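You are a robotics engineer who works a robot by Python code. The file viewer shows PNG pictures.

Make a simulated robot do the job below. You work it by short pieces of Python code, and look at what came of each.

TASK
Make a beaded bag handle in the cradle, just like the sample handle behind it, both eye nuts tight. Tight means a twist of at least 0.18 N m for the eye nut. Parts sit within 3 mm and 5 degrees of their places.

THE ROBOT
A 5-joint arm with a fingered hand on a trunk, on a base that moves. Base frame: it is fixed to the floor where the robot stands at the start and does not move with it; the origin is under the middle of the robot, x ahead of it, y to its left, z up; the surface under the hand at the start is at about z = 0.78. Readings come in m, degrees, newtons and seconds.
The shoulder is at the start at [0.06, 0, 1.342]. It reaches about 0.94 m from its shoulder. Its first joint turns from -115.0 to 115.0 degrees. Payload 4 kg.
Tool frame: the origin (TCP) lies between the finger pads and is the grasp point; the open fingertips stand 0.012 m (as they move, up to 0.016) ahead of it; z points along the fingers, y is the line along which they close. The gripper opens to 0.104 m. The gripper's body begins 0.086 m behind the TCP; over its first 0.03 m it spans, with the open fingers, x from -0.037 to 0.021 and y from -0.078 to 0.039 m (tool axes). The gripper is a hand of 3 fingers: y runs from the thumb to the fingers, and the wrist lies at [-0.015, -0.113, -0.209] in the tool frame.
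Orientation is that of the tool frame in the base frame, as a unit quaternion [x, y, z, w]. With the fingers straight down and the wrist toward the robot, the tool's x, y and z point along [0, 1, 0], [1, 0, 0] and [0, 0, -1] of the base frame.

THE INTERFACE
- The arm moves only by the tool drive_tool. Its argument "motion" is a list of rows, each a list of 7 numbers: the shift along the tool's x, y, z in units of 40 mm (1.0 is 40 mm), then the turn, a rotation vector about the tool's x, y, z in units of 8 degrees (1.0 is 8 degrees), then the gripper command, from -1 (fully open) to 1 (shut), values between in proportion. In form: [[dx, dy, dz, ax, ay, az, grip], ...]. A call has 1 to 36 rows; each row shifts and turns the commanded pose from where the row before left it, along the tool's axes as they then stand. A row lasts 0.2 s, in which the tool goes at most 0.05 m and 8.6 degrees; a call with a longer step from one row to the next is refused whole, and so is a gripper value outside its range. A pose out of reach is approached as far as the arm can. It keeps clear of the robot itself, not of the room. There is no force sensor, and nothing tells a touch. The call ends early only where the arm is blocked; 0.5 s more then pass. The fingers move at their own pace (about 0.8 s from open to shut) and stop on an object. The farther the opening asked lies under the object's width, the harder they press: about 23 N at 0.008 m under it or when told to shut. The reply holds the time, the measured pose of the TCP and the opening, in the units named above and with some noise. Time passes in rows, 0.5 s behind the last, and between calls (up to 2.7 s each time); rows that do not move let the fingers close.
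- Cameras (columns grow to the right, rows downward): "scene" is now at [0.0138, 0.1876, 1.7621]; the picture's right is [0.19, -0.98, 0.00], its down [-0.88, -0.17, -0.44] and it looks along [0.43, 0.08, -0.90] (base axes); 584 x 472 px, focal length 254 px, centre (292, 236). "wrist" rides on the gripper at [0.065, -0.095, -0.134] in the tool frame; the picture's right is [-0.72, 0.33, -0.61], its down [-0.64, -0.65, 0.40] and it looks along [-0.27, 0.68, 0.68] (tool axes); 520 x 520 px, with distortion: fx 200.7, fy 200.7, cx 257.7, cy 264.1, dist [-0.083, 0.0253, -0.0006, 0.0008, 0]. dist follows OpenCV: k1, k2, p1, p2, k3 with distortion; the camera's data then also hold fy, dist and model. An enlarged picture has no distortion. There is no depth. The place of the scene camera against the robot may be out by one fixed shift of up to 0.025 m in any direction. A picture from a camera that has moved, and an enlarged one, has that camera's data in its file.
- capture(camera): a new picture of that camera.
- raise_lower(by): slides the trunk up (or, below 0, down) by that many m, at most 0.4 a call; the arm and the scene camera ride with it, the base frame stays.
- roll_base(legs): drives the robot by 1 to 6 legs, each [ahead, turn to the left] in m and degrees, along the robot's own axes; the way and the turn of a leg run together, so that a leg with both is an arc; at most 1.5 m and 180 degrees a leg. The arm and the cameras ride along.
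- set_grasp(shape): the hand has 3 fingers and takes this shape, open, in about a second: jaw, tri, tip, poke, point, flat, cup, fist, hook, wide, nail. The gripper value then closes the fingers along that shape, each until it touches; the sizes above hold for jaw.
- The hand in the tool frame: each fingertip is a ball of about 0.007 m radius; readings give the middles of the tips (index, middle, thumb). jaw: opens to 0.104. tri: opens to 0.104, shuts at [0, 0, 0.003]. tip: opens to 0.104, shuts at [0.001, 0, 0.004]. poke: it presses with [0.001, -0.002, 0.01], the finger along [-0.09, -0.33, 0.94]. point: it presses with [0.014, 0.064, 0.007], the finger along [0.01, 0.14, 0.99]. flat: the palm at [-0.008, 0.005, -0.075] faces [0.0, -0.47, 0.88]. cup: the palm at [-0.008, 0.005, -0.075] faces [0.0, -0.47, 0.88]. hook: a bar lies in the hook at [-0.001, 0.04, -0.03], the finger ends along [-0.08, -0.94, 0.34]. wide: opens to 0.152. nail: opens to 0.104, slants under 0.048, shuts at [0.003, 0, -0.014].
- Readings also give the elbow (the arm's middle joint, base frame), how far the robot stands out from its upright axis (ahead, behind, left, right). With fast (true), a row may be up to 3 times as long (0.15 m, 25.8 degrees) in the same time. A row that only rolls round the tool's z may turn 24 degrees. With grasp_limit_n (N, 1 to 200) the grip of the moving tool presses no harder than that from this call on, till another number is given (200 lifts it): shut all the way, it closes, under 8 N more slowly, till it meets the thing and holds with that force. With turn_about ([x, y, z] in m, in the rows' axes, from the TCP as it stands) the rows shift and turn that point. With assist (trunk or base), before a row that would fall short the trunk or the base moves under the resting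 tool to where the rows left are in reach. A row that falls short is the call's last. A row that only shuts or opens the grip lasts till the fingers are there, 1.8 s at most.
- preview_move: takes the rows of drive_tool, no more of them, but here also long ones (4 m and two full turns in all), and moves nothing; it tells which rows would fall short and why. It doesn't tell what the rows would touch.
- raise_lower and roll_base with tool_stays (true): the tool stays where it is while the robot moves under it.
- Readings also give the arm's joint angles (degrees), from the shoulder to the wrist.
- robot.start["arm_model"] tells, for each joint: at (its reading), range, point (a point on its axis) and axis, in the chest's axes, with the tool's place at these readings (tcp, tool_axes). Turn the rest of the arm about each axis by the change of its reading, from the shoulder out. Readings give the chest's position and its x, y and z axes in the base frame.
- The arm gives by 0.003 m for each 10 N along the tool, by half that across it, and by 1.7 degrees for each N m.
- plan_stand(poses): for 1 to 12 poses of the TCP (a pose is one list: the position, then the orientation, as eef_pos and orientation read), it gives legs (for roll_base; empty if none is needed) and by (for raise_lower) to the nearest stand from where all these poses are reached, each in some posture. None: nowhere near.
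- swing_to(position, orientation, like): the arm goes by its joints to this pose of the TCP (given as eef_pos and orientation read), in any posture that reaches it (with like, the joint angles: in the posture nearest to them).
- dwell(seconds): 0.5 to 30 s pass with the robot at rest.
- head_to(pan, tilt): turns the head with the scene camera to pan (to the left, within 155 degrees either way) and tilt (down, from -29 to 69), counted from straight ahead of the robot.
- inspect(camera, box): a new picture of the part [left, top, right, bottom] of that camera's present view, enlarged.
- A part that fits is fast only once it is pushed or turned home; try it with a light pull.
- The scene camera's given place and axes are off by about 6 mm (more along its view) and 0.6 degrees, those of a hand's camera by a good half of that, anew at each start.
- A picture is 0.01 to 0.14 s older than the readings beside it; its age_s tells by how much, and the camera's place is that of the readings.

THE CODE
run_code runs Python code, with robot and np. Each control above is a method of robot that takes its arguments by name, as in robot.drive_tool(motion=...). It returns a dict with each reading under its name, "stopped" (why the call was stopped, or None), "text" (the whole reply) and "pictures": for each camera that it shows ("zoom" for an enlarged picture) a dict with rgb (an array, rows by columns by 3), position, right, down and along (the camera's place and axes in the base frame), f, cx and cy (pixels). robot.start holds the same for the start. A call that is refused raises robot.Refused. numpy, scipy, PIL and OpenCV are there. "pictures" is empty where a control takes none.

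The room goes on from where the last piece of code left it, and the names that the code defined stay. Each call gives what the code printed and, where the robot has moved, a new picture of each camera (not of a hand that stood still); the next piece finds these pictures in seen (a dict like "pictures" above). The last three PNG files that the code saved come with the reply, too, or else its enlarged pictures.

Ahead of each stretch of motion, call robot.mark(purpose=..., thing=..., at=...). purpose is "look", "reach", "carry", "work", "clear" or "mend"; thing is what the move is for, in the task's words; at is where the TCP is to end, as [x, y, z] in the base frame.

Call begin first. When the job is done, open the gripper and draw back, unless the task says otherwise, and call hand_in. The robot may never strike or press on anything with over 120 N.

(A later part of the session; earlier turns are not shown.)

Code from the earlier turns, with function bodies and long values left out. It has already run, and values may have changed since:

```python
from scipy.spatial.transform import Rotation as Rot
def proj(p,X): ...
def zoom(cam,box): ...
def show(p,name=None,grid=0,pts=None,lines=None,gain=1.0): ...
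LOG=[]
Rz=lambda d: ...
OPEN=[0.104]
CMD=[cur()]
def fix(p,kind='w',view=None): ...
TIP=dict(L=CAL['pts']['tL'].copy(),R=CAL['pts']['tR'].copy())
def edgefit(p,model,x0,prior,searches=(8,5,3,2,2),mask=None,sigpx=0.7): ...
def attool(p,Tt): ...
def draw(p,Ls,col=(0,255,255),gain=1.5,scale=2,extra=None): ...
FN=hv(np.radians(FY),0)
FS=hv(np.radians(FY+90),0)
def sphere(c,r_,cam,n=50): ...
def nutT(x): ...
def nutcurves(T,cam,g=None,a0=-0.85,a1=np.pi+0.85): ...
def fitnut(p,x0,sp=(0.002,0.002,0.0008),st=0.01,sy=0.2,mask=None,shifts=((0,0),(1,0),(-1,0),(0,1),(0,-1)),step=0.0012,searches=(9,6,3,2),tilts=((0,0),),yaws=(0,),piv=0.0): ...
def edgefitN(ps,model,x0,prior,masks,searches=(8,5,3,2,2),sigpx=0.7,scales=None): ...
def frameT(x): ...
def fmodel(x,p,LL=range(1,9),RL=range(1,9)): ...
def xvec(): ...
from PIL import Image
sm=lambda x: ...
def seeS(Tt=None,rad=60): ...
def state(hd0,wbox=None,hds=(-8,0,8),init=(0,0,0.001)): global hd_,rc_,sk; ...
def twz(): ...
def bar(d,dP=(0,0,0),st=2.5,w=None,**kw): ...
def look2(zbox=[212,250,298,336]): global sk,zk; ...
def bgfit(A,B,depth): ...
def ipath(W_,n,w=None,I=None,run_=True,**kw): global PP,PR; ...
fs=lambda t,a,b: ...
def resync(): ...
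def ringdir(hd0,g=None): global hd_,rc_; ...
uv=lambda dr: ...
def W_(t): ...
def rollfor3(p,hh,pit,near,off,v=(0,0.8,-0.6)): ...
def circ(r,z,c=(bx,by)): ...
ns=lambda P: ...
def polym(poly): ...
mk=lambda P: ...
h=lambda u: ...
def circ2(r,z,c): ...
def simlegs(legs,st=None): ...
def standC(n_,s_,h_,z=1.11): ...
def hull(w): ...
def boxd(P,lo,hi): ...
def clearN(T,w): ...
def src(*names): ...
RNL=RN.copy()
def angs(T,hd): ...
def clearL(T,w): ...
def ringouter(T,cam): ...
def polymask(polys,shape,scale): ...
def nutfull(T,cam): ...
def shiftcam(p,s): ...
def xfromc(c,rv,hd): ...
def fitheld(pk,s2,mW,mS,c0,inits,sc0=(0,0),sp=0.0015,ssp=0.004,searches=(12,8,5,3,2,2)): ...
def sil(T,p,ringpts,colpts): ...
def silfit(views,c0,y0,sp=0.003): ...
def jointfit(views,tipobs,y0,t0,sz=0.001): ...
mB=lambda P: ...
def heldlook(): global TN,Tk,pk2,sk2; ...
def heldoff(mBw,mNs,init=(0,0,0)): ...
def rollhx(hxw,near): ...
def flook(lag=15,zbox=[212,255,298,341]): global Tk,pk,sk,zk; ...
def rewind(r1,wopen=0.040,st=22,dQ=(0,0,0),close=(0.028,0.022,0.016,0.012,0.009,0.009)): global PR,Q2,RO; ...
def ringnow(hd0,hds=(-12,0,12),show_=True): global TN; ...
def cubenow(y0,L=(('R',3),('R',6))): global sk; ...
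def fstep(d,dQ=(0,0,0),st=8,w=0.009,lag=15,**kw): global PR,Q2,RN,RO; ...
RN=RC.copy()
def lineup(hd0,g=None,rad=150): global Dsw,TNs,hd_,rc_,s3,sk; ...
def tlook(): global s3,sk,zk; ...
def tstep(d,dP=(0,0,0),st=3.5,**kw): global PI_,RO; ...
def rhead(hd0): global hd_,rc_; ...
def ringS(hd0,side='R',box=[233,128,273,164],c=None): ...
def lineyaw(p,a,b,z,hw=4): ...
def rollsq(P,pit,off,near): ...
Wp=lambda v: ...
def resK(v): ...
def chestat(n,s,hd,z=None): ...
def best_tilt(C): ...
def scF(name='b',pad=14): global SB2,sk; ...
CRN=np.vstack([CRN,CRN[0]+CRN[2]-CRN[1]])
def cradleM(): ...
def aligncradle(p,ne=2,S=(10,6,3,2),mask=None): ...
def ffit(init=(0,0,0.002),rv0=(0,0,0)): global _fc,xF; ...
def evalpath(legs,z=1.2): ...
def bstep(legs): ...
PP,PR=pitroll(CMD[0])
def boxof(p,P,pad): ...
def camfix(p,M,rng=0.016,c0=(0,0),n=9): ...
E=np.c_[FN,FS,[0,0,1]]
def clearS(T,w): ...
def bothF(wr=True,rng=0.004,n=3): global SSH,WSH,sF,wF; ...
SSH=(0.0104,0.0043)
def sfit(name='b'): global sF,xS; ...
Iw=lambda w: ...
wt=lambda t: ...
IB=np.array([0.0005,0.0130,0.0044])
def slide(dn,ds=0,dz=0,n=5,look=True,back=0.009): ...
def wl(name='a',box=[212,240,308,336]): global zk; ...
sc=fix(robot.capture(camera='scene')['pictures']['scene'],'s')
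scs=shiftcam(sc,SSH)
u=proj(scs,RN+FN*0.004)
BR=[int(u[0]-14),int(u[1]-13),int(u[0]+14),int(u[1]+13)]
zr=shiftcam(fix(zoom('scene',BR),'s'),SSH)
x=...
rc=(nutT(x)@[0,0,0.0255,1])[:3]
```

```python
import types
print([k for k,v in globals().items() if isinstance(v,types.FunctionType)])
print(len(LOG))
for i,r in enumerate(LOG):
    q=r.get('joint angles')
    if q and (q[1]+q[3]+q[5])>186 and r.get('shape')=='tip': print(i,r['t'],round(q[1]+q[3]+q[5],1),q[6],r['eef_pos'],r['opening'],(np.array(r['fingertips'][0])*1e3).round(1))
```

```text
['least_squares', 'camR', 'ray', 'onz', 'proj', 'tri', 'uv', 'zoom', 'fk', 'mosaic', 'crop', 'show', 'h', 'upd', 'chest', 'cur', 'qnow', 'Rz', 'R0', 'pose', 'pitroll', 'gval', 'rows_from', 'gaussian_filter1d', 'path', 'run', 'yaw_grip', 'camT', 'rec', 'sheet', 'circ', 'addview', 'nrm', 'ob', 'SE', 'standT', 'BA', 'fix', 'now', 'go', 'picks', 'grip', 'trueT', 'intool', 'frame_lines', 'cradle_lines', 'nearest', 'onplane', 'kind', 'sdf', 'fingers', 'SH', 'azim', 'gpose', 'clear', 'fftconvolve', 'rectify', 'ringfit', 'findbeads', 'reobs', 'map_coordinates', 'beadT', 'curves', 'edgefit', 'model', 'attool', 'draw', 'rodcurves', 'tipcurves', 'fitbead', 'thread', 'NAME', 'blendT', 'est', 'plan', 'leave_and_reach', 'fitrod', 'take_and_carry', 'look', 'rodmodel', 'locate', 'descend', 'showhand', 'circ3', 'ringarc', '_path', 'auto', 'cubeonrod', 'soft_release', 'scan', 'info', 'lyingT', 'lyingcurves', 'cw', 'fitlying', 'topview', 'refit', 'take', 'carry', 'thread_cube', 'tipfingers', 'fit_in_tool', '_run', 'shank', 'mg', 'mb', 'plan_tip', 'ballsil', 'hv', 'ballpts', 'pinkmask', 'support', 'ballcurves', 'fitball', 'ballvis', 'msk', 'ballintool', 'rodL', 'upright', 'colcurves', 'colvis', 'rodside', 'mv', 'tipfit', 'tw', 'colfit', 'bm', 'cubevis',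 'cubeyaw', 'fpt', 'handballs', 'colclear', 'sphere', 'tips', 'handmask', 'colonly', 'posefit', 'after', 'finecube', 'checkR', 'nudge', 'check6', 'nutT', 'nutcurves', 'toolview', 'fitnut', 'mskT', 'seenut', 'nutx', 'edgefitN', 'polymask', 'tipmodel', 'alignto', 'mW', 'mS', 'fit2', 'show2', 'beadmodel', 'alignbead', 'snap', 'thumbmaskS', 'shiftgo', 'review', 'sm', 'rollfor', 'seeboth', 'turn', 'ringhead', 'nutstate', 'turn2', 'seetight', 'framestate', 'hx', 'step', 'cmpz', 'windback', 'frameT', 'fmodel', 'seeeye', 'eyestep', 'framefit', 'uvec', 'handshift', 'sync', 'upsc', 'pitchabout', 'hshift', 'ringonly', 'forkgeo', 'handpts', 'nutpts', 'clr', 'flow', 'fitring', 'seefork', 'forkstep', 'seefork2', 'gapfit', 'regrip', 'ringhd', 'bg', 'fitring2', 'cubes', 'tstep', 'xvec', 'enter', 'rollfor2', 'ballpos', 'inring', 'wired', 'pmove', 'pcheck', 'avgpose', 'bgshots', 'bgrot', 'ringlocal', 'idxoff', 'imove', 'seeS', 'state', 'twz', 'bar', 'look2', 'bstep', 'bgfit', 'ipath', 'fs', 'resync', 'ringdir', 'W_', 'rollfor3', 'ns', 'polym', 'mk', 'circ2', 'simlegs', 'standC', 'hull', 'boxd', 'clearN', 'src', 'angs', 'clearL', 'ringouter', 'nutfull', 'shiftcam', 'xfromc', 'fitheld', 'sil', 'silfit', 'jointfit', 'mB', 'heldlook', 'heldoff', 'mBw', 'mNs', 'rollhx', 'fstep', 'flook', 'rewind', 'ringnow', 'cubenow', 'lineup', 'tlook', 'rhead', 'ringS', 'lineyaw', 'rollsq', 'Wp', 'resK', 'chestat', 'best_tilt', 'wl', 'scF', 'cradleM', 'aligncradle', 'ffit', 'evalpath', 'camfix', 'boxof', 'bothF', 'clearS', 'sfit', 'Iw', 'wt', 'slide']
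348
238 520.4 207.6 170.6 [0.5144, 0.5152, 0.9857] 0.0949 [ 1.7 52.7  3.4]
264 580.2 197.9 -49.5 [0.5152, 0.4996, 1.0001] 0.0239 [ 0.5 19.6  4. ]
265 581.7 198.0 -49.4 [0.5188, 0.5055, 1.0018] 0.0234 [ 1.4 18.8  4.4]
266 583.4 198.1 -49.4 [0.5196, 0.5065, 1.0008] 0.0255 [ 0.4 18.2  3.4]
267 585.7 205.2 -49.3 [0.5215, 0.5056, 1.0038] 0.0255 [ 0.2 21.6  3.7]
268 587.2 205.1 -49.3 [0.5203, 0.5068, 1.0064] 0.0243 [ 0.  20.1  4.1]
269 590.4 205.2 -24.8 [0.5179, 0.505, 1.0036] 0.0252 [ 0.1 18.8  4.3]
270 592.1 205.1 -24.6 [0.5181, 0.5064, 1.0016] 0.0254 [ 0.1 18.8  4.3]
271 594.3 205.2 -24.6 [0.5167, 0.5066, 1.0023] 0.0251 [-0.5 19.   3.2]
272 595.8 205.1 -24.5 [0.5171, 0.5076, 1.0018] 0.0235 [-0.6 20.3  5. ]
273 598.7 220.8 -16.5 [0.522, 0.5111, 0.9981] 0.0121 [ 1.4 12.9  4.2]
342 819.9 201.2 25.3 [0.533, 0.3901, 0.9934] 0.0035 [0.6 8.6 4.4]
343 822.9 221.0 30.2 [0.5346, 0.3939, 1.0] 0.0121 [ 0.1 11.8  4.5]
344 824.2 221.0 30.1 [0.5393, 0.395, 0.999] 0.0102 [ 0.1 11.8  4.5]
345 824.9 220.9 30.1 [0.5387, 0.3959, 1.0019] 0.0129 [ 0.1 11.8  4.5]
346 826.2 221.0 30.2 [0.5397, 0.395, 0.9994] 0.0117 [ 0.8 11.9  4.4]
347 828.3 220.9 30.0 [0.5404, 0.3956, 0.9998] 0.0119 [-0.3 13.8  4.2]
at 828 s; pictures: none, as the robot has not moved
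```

```python
for i in list(range(255,279))+list(range(322,348)):
    r=LOG[i];q=r.get('joint angles')
    if not q or 'fingertips' not in r: print(i,list(r)[:5]);continue
    R_=Rot.from_quat(r['orientation']).as_matrix();b=np.array(r['eef_pos'])+R_@np.array(r['fingertips'][0]);ref=RNL if i<290 else RN
    print(i,r['t'],r.get('shape'),'pit',round(q[1]+q[3]+q[5],1),'roll',q[6],'w',r['opening'],'idx',(np.array(r['fingertips'][0])*1e3).round(1),'ball n,s,z',((b-ref)@E*1e3).round(1),'y.n,s,z',(R_[:,1]@E).round(2),'z',(R_[:,2]@E).round(2))
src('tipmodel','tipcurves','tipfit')
```

```text
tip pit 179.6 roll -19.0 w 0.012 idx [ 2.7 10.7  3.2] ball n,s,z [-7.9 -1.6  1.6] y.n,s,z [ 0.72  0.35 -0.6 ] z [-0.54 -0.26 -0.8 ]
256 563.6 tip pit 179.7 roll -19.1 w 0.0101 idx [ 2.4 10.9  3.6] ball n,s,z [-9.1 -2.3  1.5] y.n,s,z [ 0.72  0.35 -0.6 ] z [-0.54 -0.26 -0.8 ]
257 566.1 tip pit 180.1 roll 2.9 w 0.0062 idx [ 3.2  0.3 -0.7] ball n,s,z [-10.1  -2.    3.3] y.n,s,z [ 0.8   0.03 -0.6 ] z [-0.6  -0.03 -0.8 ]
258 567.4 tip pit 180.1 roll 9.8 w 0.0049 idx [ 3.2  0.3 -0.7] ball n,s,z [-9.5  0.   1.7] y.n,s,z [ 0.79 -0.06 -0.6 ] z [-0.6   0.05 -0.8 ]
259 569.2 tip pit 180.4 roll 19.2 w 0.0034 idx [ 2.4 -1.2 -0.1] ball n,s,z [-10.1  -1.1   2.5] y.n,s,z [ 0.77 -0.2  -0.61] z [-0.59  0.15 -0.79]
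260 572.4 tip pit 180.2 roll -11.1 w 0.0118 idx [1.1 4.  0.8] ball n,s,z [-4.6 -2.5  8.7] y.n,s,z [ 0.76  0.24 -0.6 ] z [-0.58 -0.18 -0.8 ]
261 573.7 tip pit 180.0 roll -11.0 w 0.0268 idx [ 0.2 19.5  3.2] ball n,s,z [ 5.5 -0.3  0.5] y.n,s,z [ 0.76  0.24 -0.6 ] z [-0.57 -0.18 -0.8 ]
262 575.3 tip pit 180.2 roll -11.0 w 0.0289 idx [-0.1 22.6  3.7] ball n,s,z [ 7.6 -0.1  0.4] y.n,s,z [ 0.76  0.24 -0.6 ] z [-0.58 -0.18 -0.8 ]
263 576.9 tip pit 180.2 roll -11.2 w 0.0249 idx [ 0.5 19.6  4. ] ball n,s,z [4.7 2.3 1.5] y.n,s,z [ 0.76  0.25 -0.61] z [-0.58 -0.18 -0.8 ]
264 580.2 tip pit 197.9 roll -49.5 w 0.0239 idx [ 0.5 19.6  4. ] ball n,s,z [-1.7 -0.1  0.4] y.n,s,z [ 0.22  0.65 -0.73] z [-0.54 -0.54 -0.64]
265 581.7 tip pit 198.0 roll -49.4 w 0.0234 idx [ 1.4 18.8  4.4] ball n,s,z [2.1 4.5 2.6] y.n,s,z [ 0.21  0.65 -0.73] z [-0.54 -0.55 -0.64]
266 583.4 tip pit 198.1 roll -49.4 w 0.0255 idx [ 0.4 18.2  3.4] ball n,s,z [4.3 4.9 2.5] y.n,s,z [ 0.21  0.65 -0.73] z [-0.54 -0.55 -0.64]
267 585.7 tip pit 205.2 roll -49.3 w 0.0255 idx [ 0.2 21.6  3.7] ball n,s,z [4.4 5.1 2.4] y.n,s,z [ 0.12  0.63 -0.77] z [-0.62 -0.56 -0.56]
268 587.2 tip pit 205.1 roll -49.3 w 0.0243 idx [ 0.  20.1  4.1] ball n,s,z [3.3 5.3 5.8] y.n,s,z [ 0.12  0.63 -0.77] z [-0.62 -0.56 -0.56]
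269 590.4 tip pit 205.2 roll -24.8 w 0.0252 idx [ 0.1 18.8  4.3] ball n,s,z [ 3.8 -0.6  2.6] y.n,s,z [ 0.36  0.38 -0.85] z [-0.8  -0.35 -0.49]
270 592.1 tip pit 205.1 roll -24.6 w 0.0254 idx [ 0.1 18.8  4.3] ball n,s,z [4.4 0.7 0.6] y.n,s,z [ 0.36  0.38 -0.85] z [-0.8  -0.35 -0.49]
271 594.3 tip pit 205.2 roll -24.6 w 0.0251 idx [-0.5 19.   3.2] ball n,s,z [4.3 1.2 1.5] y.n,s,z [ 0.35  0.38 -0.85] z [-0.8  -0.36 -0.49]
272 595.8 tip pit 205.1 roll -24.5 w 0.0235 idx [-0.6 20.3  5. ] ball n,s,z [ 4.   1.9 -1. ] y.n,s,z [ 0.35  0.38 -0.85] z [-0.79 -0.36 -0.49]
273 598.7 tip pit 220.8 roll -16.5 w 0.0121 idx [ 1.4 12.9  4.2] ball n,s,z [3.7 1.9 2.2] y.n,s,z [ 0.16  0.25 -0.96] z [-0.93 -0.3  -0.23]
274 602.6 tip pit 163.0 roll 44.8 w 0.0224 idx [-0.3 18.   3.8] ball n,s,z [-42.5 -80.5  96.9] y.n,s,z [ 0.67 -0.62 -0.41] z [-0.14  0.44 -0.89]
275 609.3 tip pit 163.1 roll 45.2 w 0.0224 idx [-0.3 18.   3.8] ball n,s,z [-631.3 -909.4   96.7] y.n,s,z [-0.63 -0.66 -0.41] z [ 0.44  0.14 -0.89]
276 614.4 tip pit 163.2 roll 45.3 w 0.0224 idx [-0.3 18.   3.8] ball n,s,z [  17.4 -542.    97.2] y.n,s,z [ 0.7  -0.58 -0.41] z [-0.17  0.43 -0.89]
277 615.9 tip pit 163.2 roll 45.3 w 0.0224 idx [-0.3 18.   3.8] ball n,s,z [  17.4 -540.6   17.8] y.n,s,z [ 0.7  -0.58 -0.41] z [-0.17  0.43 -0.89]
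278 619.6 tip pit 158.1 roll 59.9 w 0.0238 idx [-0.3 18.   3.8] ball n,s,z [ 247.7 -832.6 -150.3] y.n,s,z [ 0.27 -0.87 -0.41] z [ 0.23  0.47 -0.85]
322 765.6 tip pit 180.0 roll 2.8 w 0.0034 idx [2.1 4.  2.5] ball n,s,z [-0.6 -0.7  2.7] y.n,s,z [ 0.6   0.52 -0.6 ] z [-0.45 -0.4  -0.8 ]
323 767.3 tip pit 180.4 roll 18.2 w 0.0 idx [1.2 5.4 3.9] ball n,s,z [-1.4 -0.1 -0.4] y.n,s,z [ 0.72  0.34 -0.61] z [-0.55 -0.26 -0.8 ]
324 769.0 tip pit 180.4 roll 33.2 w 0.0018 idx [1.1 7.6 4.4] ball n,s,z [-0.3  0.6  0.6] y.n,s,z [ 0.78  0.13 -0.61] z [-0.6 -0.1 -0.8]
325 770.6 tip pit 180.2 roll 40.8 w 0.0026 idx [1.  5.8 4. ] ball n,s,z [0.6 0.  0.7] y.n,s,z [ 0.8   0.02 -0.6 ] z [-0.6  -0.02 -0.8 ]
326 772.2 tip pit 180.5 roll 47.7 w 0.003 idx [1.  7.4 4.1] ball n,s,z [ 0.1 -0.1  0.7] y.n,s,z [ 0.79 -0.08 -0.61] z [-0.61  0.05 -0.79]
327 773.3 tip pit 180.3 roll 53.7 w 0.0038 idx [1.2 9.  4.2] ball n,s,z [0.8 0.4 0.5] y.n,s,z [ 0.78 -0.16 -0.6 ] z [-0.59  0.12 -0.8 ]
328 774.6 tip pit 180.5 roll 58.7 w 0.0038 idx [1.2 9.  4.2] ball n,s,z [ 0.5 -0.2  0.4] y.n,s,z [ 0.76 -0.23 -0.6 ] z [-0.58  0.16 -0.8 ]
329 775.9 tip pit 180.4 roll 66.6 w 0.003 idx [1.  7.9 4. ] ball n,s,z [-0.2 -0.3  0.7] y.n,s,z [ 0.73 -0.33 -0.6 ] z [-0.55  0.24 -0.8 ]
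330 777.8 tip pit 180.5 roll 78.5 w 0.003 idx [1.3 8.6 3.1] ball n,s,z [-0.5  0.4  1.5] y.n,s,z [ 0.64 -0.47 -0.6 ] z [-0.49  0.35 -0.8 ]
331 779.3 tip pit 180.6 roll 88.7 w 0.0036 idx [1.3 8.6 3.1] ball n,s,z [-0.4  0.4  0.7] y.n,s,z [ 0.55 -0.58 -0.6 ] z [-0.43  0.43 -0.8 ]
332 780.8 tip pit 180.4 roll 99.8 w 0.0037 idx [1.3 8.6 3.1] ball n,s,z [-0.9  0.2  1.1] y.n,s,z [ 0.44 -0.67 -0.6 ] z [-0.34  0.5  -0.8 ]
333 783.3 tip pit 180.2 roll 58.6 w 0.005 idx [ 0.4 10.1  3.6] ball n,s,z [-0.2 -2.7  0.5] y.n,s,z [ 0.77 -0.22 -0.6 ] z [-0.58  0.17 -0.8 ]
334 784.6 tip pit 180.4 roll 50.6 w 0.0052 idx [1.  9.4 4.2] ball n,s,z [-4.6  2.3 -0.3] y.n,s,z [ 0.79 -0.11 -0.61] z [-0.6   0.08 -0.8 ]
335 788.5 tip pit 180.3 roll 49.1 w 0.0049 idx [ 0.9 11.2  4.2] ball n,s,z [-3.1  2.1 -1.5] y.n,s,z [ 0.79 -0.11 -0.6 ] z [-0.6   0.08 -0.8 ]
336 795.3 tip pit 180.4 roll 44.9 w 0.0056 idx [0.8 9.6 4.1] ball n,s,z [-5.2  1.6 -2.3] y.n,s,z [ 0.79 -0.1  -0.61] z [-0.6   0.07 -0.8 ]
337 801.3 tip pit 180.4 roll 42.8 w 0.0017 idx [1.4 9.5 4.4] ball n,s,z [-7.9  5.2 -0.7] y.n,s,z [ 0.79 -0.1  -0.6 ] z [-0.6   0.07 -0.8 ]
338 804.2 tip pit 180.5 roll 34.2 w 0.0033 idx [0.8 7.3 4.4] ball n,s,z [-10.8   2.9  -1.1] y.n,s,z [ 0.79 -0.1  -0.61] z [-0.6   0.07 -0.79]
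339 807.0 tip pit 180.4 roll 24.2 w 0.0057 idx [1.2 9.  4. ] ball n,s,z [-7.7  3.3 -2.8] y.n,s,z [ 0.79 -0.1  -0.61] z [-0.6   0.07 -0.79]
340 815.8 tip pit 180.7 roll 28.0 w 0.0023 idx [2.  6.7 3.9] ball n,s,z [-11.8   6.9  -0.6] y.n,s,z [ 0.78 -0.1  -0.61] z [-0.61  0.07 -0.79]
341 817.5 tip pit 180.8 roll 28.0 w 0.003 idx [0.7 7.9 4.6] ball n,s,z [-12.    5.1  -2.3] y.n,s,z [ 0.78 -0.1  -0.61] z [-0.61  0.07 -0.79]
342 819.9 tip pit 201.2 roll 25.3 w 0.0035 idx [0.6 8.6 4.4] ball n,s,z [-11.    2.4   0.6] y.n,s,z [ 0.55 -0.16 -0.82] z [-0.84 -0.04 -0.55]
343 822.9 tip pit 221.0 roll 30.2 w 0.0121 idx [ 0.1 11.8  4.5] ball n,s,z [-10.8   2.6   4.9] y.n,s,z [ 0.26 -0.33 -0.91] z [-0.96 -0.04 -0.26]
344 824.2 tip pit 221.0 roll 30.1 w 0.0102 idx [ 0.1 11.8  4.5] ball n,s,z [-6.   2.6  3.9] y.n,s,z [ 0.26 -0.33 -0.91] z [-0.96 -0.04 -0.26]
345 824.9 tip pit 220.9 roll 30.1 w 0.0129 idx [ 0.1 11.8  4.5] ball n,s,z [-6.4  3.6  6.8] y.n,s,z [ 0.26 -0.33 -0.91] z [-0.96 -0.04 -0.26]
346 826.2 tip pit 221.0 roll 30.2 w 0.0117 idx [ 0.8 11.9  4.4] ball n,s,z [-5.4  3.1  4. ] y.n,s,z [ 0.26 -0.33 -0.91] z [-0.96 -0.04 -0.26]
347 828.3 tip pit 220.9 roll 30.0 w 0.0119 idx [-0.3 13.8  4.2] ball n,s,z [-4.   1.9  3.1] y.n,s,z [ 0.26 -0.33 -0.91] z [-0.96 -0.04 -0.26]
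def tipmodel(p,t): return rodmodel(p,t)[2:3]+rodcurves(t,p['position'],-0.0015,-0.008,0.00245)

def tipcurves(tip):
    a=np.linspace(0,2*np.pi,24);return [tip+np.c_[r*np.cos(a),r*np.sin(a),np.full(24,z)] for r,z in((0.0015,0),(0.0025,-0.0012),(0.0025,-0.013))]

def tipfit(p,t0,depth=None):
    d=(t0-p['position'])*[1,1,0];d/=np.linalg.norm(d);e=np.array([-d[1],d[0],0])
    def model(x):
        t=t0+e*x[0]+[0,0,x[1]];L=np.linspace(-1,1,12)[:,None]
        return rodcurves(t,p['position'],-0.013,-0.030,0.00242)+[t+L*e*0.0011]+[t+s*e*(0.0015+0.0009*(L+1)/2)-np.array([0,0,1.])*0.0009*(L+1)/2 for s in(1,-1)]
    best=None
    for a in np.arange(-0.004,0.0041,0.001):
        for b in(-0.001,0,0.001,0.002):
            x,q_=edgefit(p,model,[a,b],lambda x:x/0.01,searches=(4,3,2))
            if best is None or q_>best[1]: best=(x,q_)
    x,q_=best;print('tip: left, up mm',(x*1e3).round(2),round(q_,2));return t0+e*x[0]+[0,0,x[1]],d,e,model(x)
at 828 s; pictures: none, as the robot has not moved
```

```python
wc=fix(robot.capture(camera='wrist')['pictures']['wrist'],'w');P=np.r_[CRN,[np.r_[TIP[s_][:2],1.0] for s_ in 'LR']]
wF=fix(zoom('wrist',boxof(wc,P,4)),'w');print(boxof(wc,P,4),wF['position'],(wF['position']-RN)@E)
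best=None
for a in(-0.004,0,0.004):
  for b in(-0.003,0,0.003):
    for tl in(-0.02,0,0.02):
        _fc={};x0=np.r_[FN*a+FS*b,FS*tl]
        x,qs=edgefitN([wF],fmodel,x0,lambda x:np.r_[x[:3]/0.01,x[3:]/0.1],[None],searches=(9,6,4,2,2))
        if best is None or qs[0]>best[1]: best=(x,qs[0])
x,q_=best;D=frameT(x);sh_=lambda P:(((D@np.r_[P,1])[:3]-P)@E*1e3).round(1)
print(q_,'rot n,s,z',(np.degrees(x[3:])@E).round(2),'tipR',sh_(TIP['R']),'footL',sh_(np.r_[TIP['L'][:2],0.795]),'footR',sh_(np.r_[TIP['R'][:2],0.795]))
show(draw(wF,fmodel(x,wF)+cradleM(),scale=1.9,gain=1.4),'a')
z2=zoom('wrist',[130,85,290,245]);show(np.array(Image.fromarray(z2['rgb']).resize((1000,1000),Image.LANCZOS)),'b',gain=1.6)
```

```text
[84, 94, 299, 309] [0.6213 0.5189 1.0982] [0.1049 0.1067 0.115 ]
0.7402777777777778 rot n,s,z [-0.56  2.29  0.04] tipR [ 4.9  1.8 -2. ] footL [-2.2  0.1 -3. ] footR [-2.1  0.1 -1.8]
at 828 s; pictures: a.png, b.png
```

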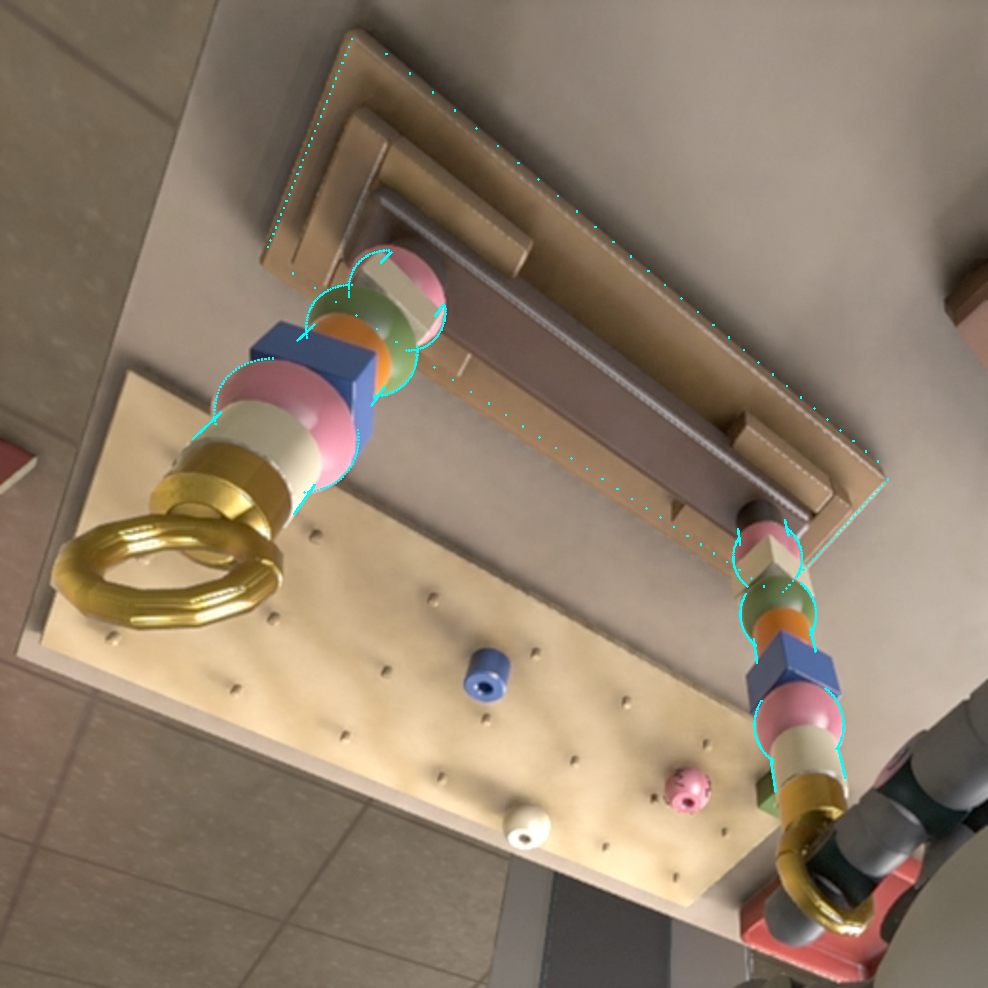

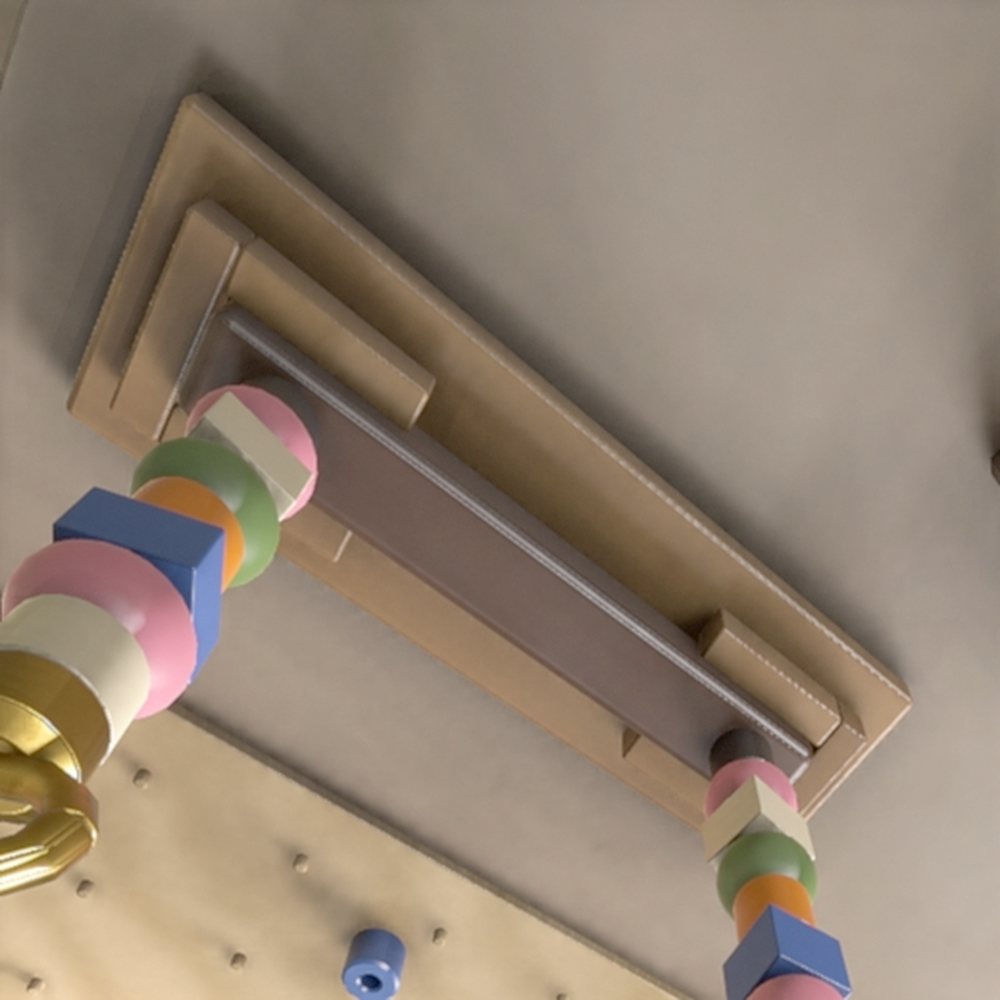

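```python
def tilt(p1,I,d=(0,0,0),n=8):
    Pa=(CMD[0]@np.r_[I,1])[:3];Pb=Pa+E@np.array(d)*1e-3;p0_,r0_,w_=PP,PR,OPEN[0];r1_=rollsq(Pb,p1,I,PR)
    ipath(lambda t:(Pa+(Pb-Pa)*sm(t),p0_+(p1-p0_)*sm(t),r0_+(r1_-r0_)*sm(t),w_),n,I=I);print('ball n,s,z',(((CMD[0]@np.r_[IB,1])[:3]-RN)@E*1e3).round(1))
tilt(206,np.array([0.0003,0.0188,-0.0047]),n=10);sfit();wl()
```

```text
t 830.6 None open 0.0111 [20.4, 58.1, 0.0, 60.5, 0.0, 87.8, 26.0] tips [[-0.2, 13.8, 3.2], [-0.3, -13.5, 2.8]] cam-cmd [0.7 2.1 1.7] eef-cmd [-0.3  0.1  0.7] hx 101.2
ball n,s,z [-5.2  1.   1. ]
shift [10.3  4.4] 0.72 L1 [-1.6  1.5] L7 [ 1. -3.] R1 [ 1.1 -1.3] R7 [ 1.9 -2.6]
at 831 s; pictures: scene, wrist, b.png, a.png
```

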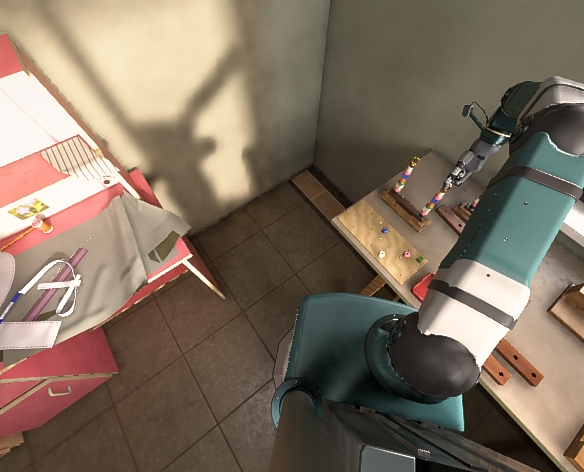

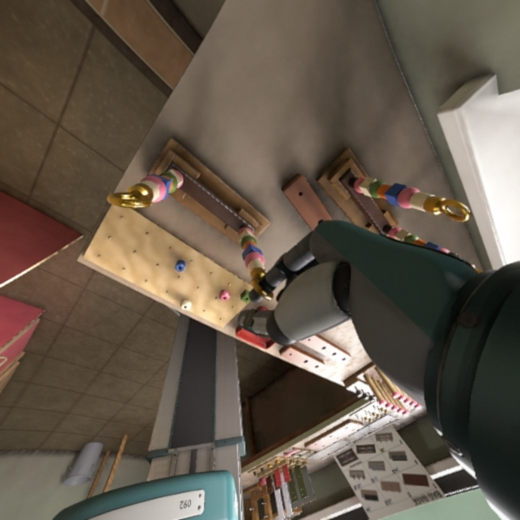

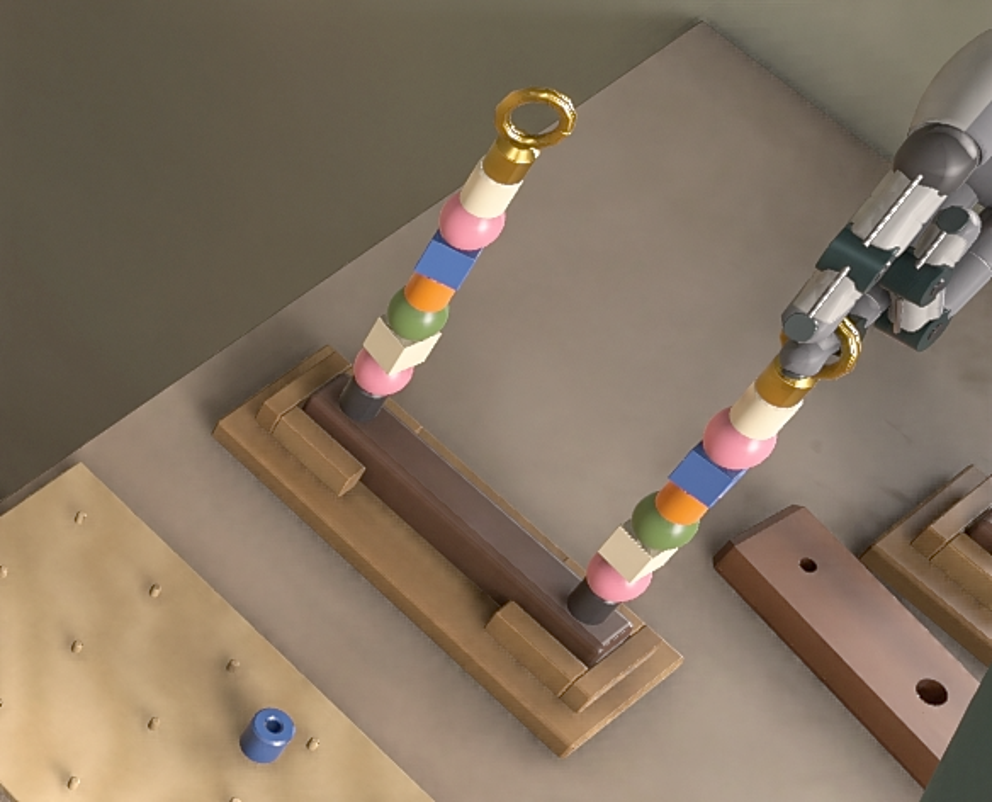

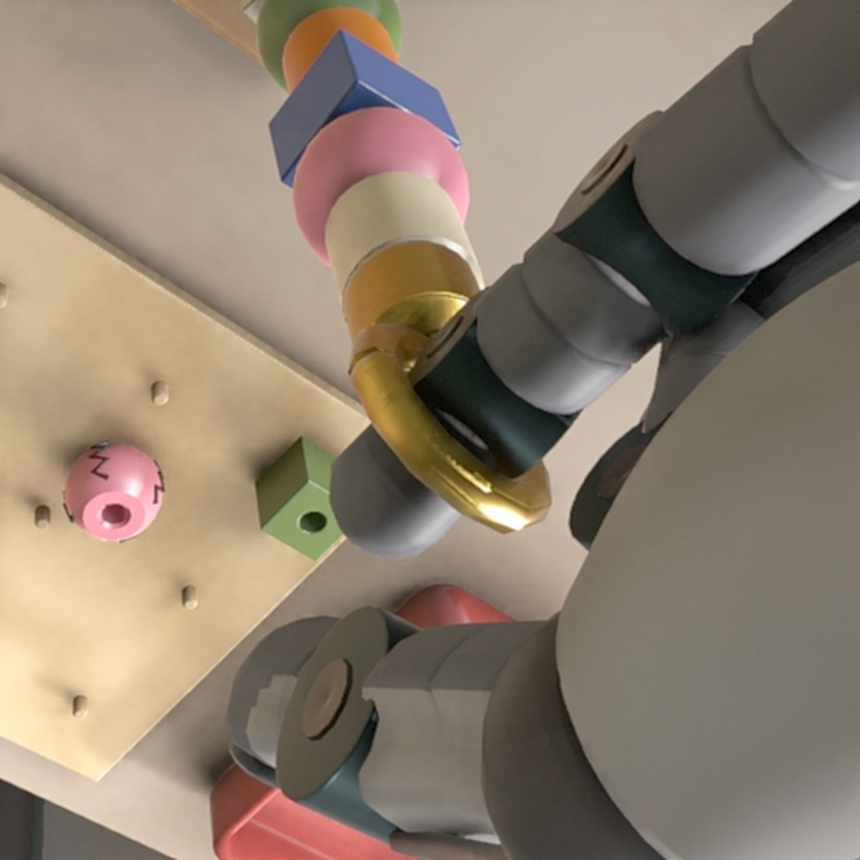

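```python
def lin(dn,ds=0,dz=0,n=5):
    Pa=(CMD[0]@np.r_[IB,1])[:3];d=(FN*dn+FS*ds+np.array([0,0,dz]))*1e-3;p_,r_,w_=PP,PR,OPEN[0]
    ipath(lambda t:(Pa+d*t,p_,r_,w_),n,I=IB);print('ball n,s,z',(((CMD[0]@np.r_[IB,1])[:3]-RN)@E*1e3).round(1))
lin(0,-0.6,-1.5,n=8);sfit();wl()
```

```text
t 832.4 None open 0.0131 [20.6, 58.3, 0.0, 60.4, 0.0, 87.6, 26.0] tips [[1.5, 11.9, 3.5], [-0.3, -13.5, 2.8]] cam-cmd [2.3 0.7 0.4] eef-cmd [0.5 0.2 0.2] hx 101.1
ball n,s,z [-5.2  0.4 -0.5]
shift [10.4  4.3] 0.81 L1 [ 1.4 -0.9] L7 [ 1.6 -2.1] R1 [ 1.  -0.9] R7 [ 2.3 -1.8]
at 832 s; pictures: scene, wrist, b.png, a.png
```

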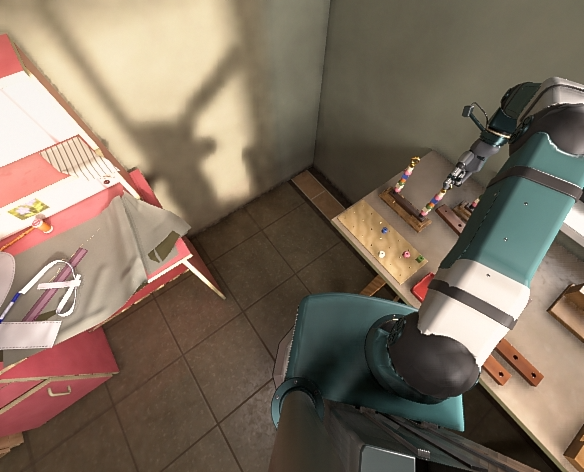

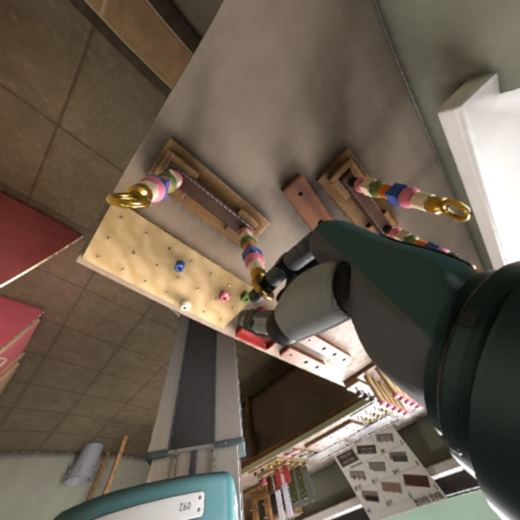

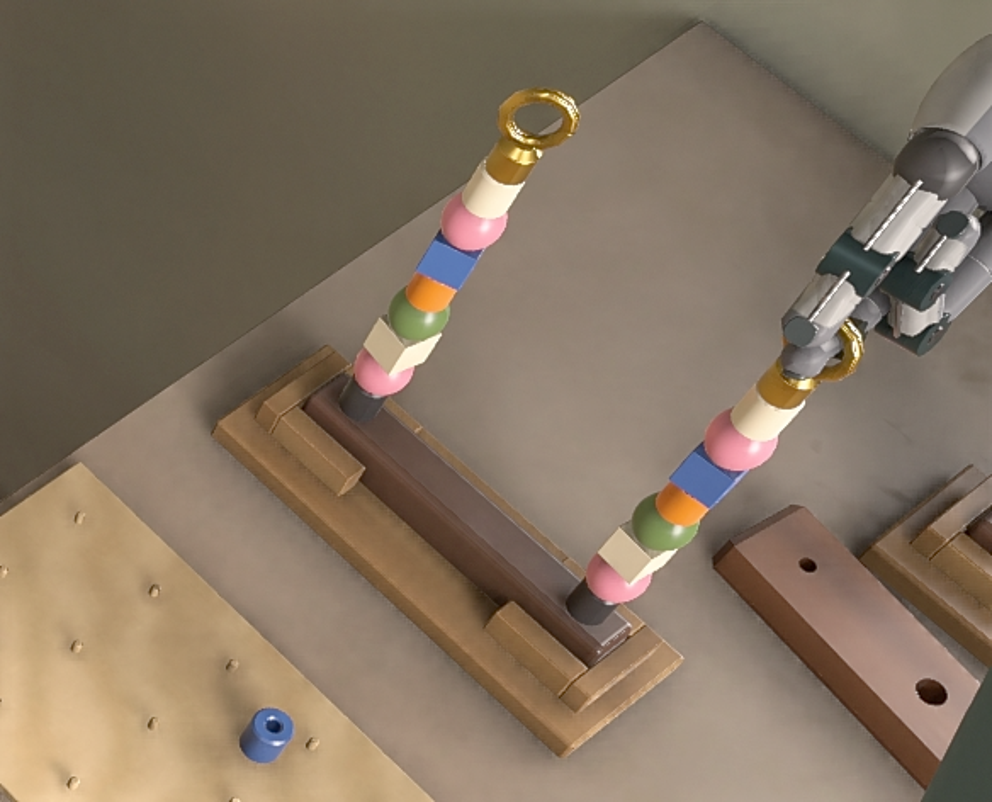

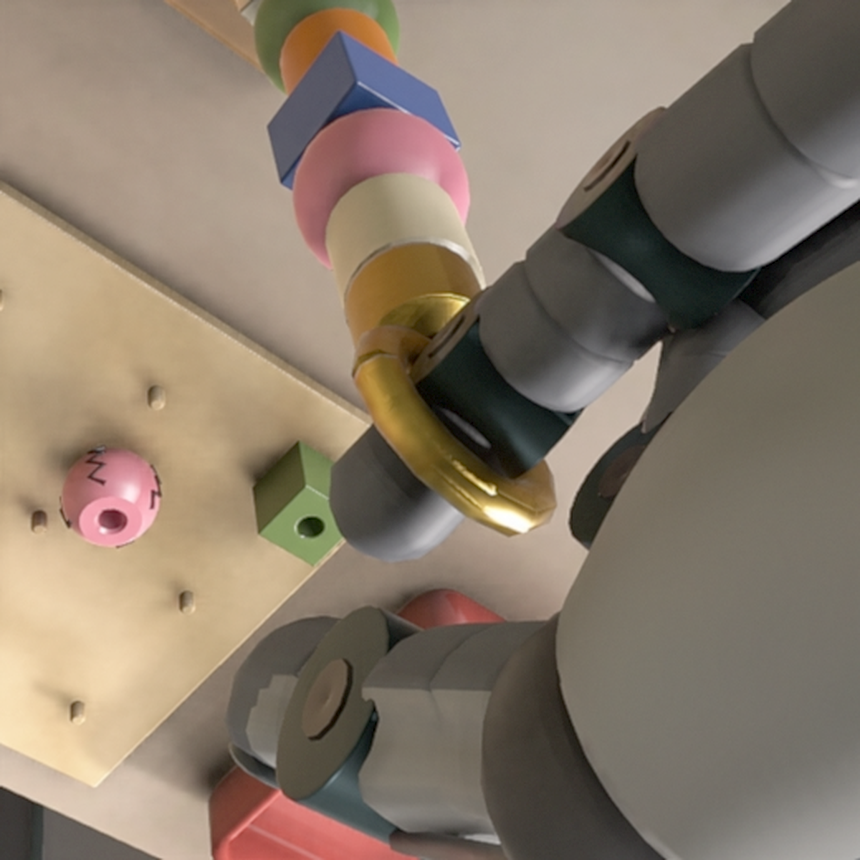

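```python
def rfit(g=None,name=None):
    """ring middle in the tool frame from the hand camera"""
    global IR
    Tk=CMD[0];zk=zoom('wrist',[212,240,308,336]);pk=attool(zk,Tk);best=None;g=IR if g is None else g;rc0=(Tk@np.r_[g,1])[:3];rv=FS[:2]*0.03;ax=Rot.from_rotvec([rv[0],rv[1],0]).apply([0,0,1])
    for a_ in(-0.0015,0,0.0015):
        for b_ in(-0.0015,0,0.0015):
            x0=rc0-ax*0.0255;xi=np.r_[x0+pk['right']*a_+pk['down']*b_,rv,np.radians(102)]
            x,q_=edgefit(pk,lambda x:nutcurves(nutT(x),pk['position']),xi,lambda x:np.r_[(x[:3]-x0)/0.004,(x[3:5]-rv)/0.015,(x[5]-xi[5])/0.05],searches=(8,5,3,2),sigpx=1.0)
            if best is None or q_>best[1]: best=(x,q_)
    x,q_=best;TN=nutT(x);v=(np.linalg.inv(Tk)@TN@[0,0,0.0255,1])[:3];c=(Tk[:3,:3].T@(pk['position']-Tk[:3,3]));u=v-c;v0=c+u*(0.0006-c[0])/u[0]
    print('ring in tool',(v*1e3).round(1),'q',round(q_,2),'pixel',(proj(pk,(TN@[0,0,0.0255,1])[:3])).round(1),'hd',np.degrees(x[5]).round(1))
    show(draw(pk,nutcurves(TN,pk['position']),scale=1.7,gain=1.5),name or 'a');return v
IR=np.array([0.0003,0.0185,-0.0047]);rfit(name='c')
def pivot(dz): return (np.linalg.inv(CMD[0])@np.r_[(CMD[0]@np.r_[IR,1])[:3]+[0,0,dz],1])[:3]
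def rock(p1,dzp,d,n=8,pre=2):
    """first shift by d (mm), then tilt about the point dzp over the ring's middle"""
    I=pivot(dzp);Pa=(CMD[0]@np.r_[I,1])[:3];Pb=Pa+E@np.array(d)*1e-3;p0_,r0_,w_=PP,PR,OPEN[0];r1_=rollsq(Pb,p1,I,PR);k=pre/(n+pre)
    a=lambda t:sm(np.clip((t-k)/(1-k),0,1))
    ipath(lambda t:(Pa+(Pb-Pa)*min(1,t/k),p0_+(p1-p0_)*a(t),r0_+(r1_-r0_)*a(t),w_),n+pre,I=I);print('ring point n,s,z',(((CMD[0]@np.r_[IR,1])[:3]-RN)@E*1e3).round(1))
print('ring point n,s,z',(((CMD[0]@np.r_[IR,1])[:3]-RN)@E*1e3).round(1))
rock(220,-0.0085,(0,0,-1.5));sfit();rfit()
```

```text
ring in tool [ 1.3 15.5 -6.6] q 0.59 pixel [276.1 259.7] hd 101.3
ring point n,s,z [ 5.4 -0.4 -0.8]
t 834.8 None open 0.0135 [20.6, 74.8, 0.0, 33.9, 0.0, 111.4, 29.5] tips [[1.5, 11.9, 3.5], [-0.3, -13.5, 2.8]] cam-cmd [1.2 1.3 0.5] eef-cmd [-0.3  0.7  0.9] hx 101.2
ring point n,s,z [ 7.3  0.5 -2.5]
shift [10.4  4.2] 0.77 L1 [ 0.7 -1.3] L7 [ 1.5 -2.7] R1 [ 0.2 -1.2] R7 [ 1.8 -1.8]
ring in tool [ 0.7 16.  -4.5] q 0.59 pixel [271.9 263.9] hd 101.7
at 835 s; pictures: scene, wrist, c.png, b.png, a.png
```

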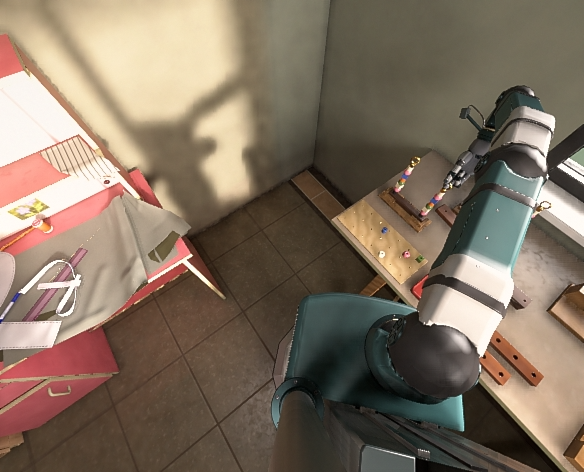

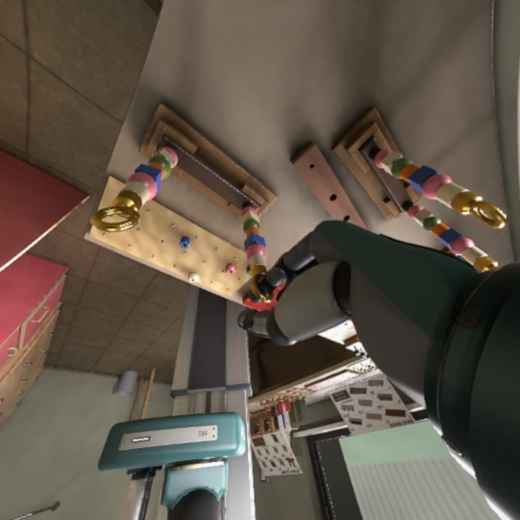

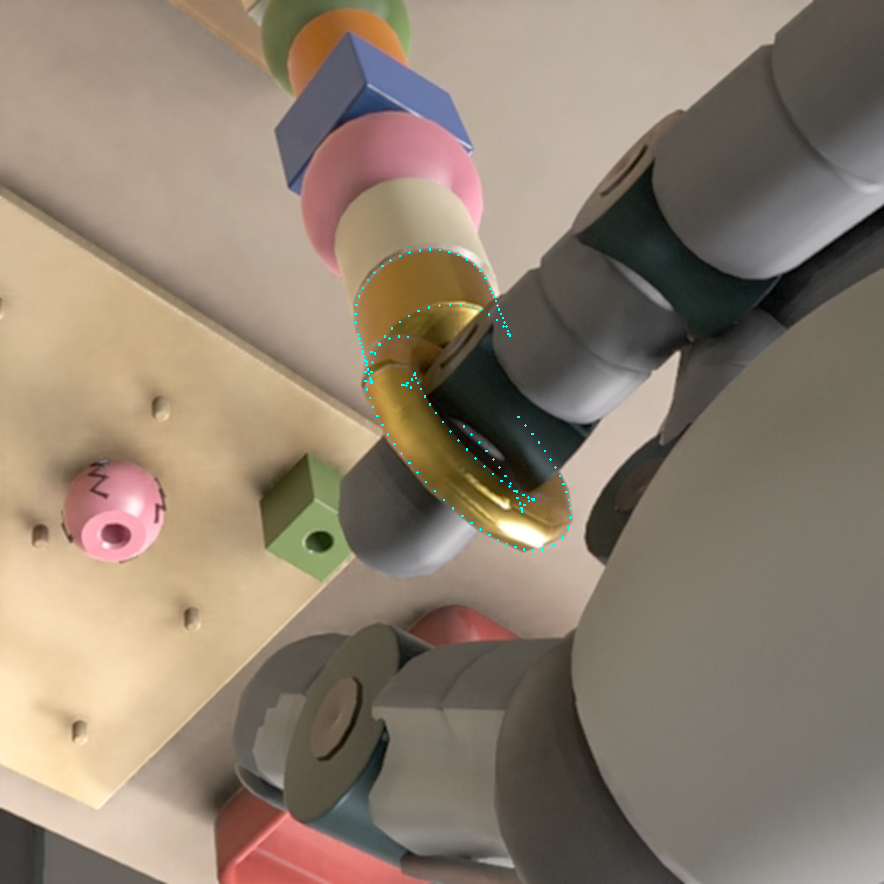

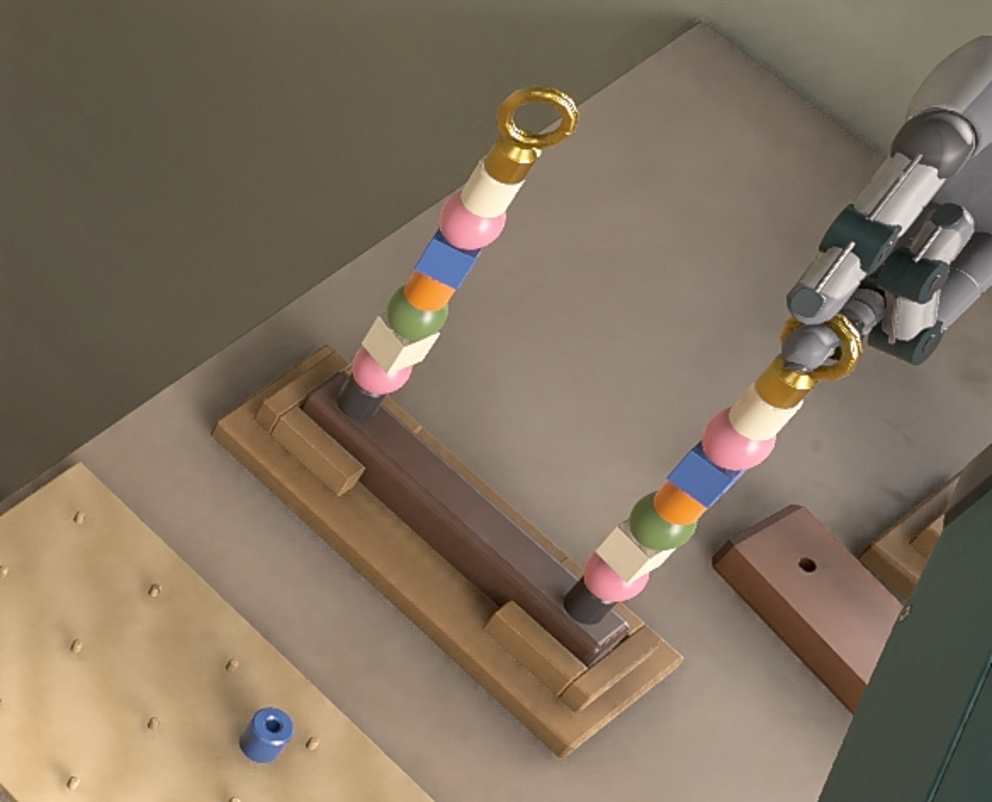

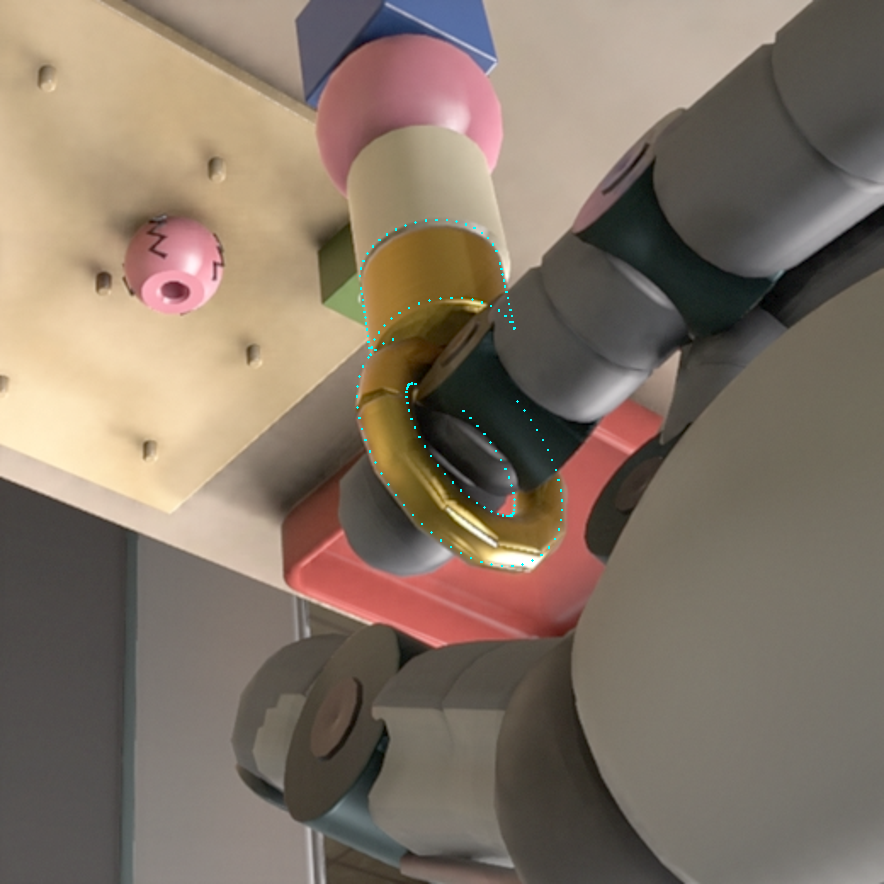

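```python
IR=np.array([0.0003,0.0174,-0.0035])
rock(198,+0.0085,(0,0,3.5),n=9,pre=3);sfit();rfit()
```

```text
t 837.5 None open 0.0128 [20.5, 51.8, 0.0, 70.0, 0.0, 76.3, 24.8] tips [[-0.1, 12.8, 4.2], [-0.3, -13.5, 2.8]] cam-cmd [ 0.8  0.9 -0.7] eef-cmd [-0.3  0.1  0.3] hx 101.2
ring point n,s,z [8.6 2.4 2.3]
shift [10.3  4.3] 0.78 L1 [ 1.2 -2. ] L7 [ 1.1 -3.7] R1 [ 1.6 -2.1] R7 [ 2.6 -4.3]
ring in tool [ 0.8 15.  -3. ] q 0.69 pixel [264.1 270.8] hd 103.0
at 838 s; pictures: scene, wrist, b.png, a.png
```

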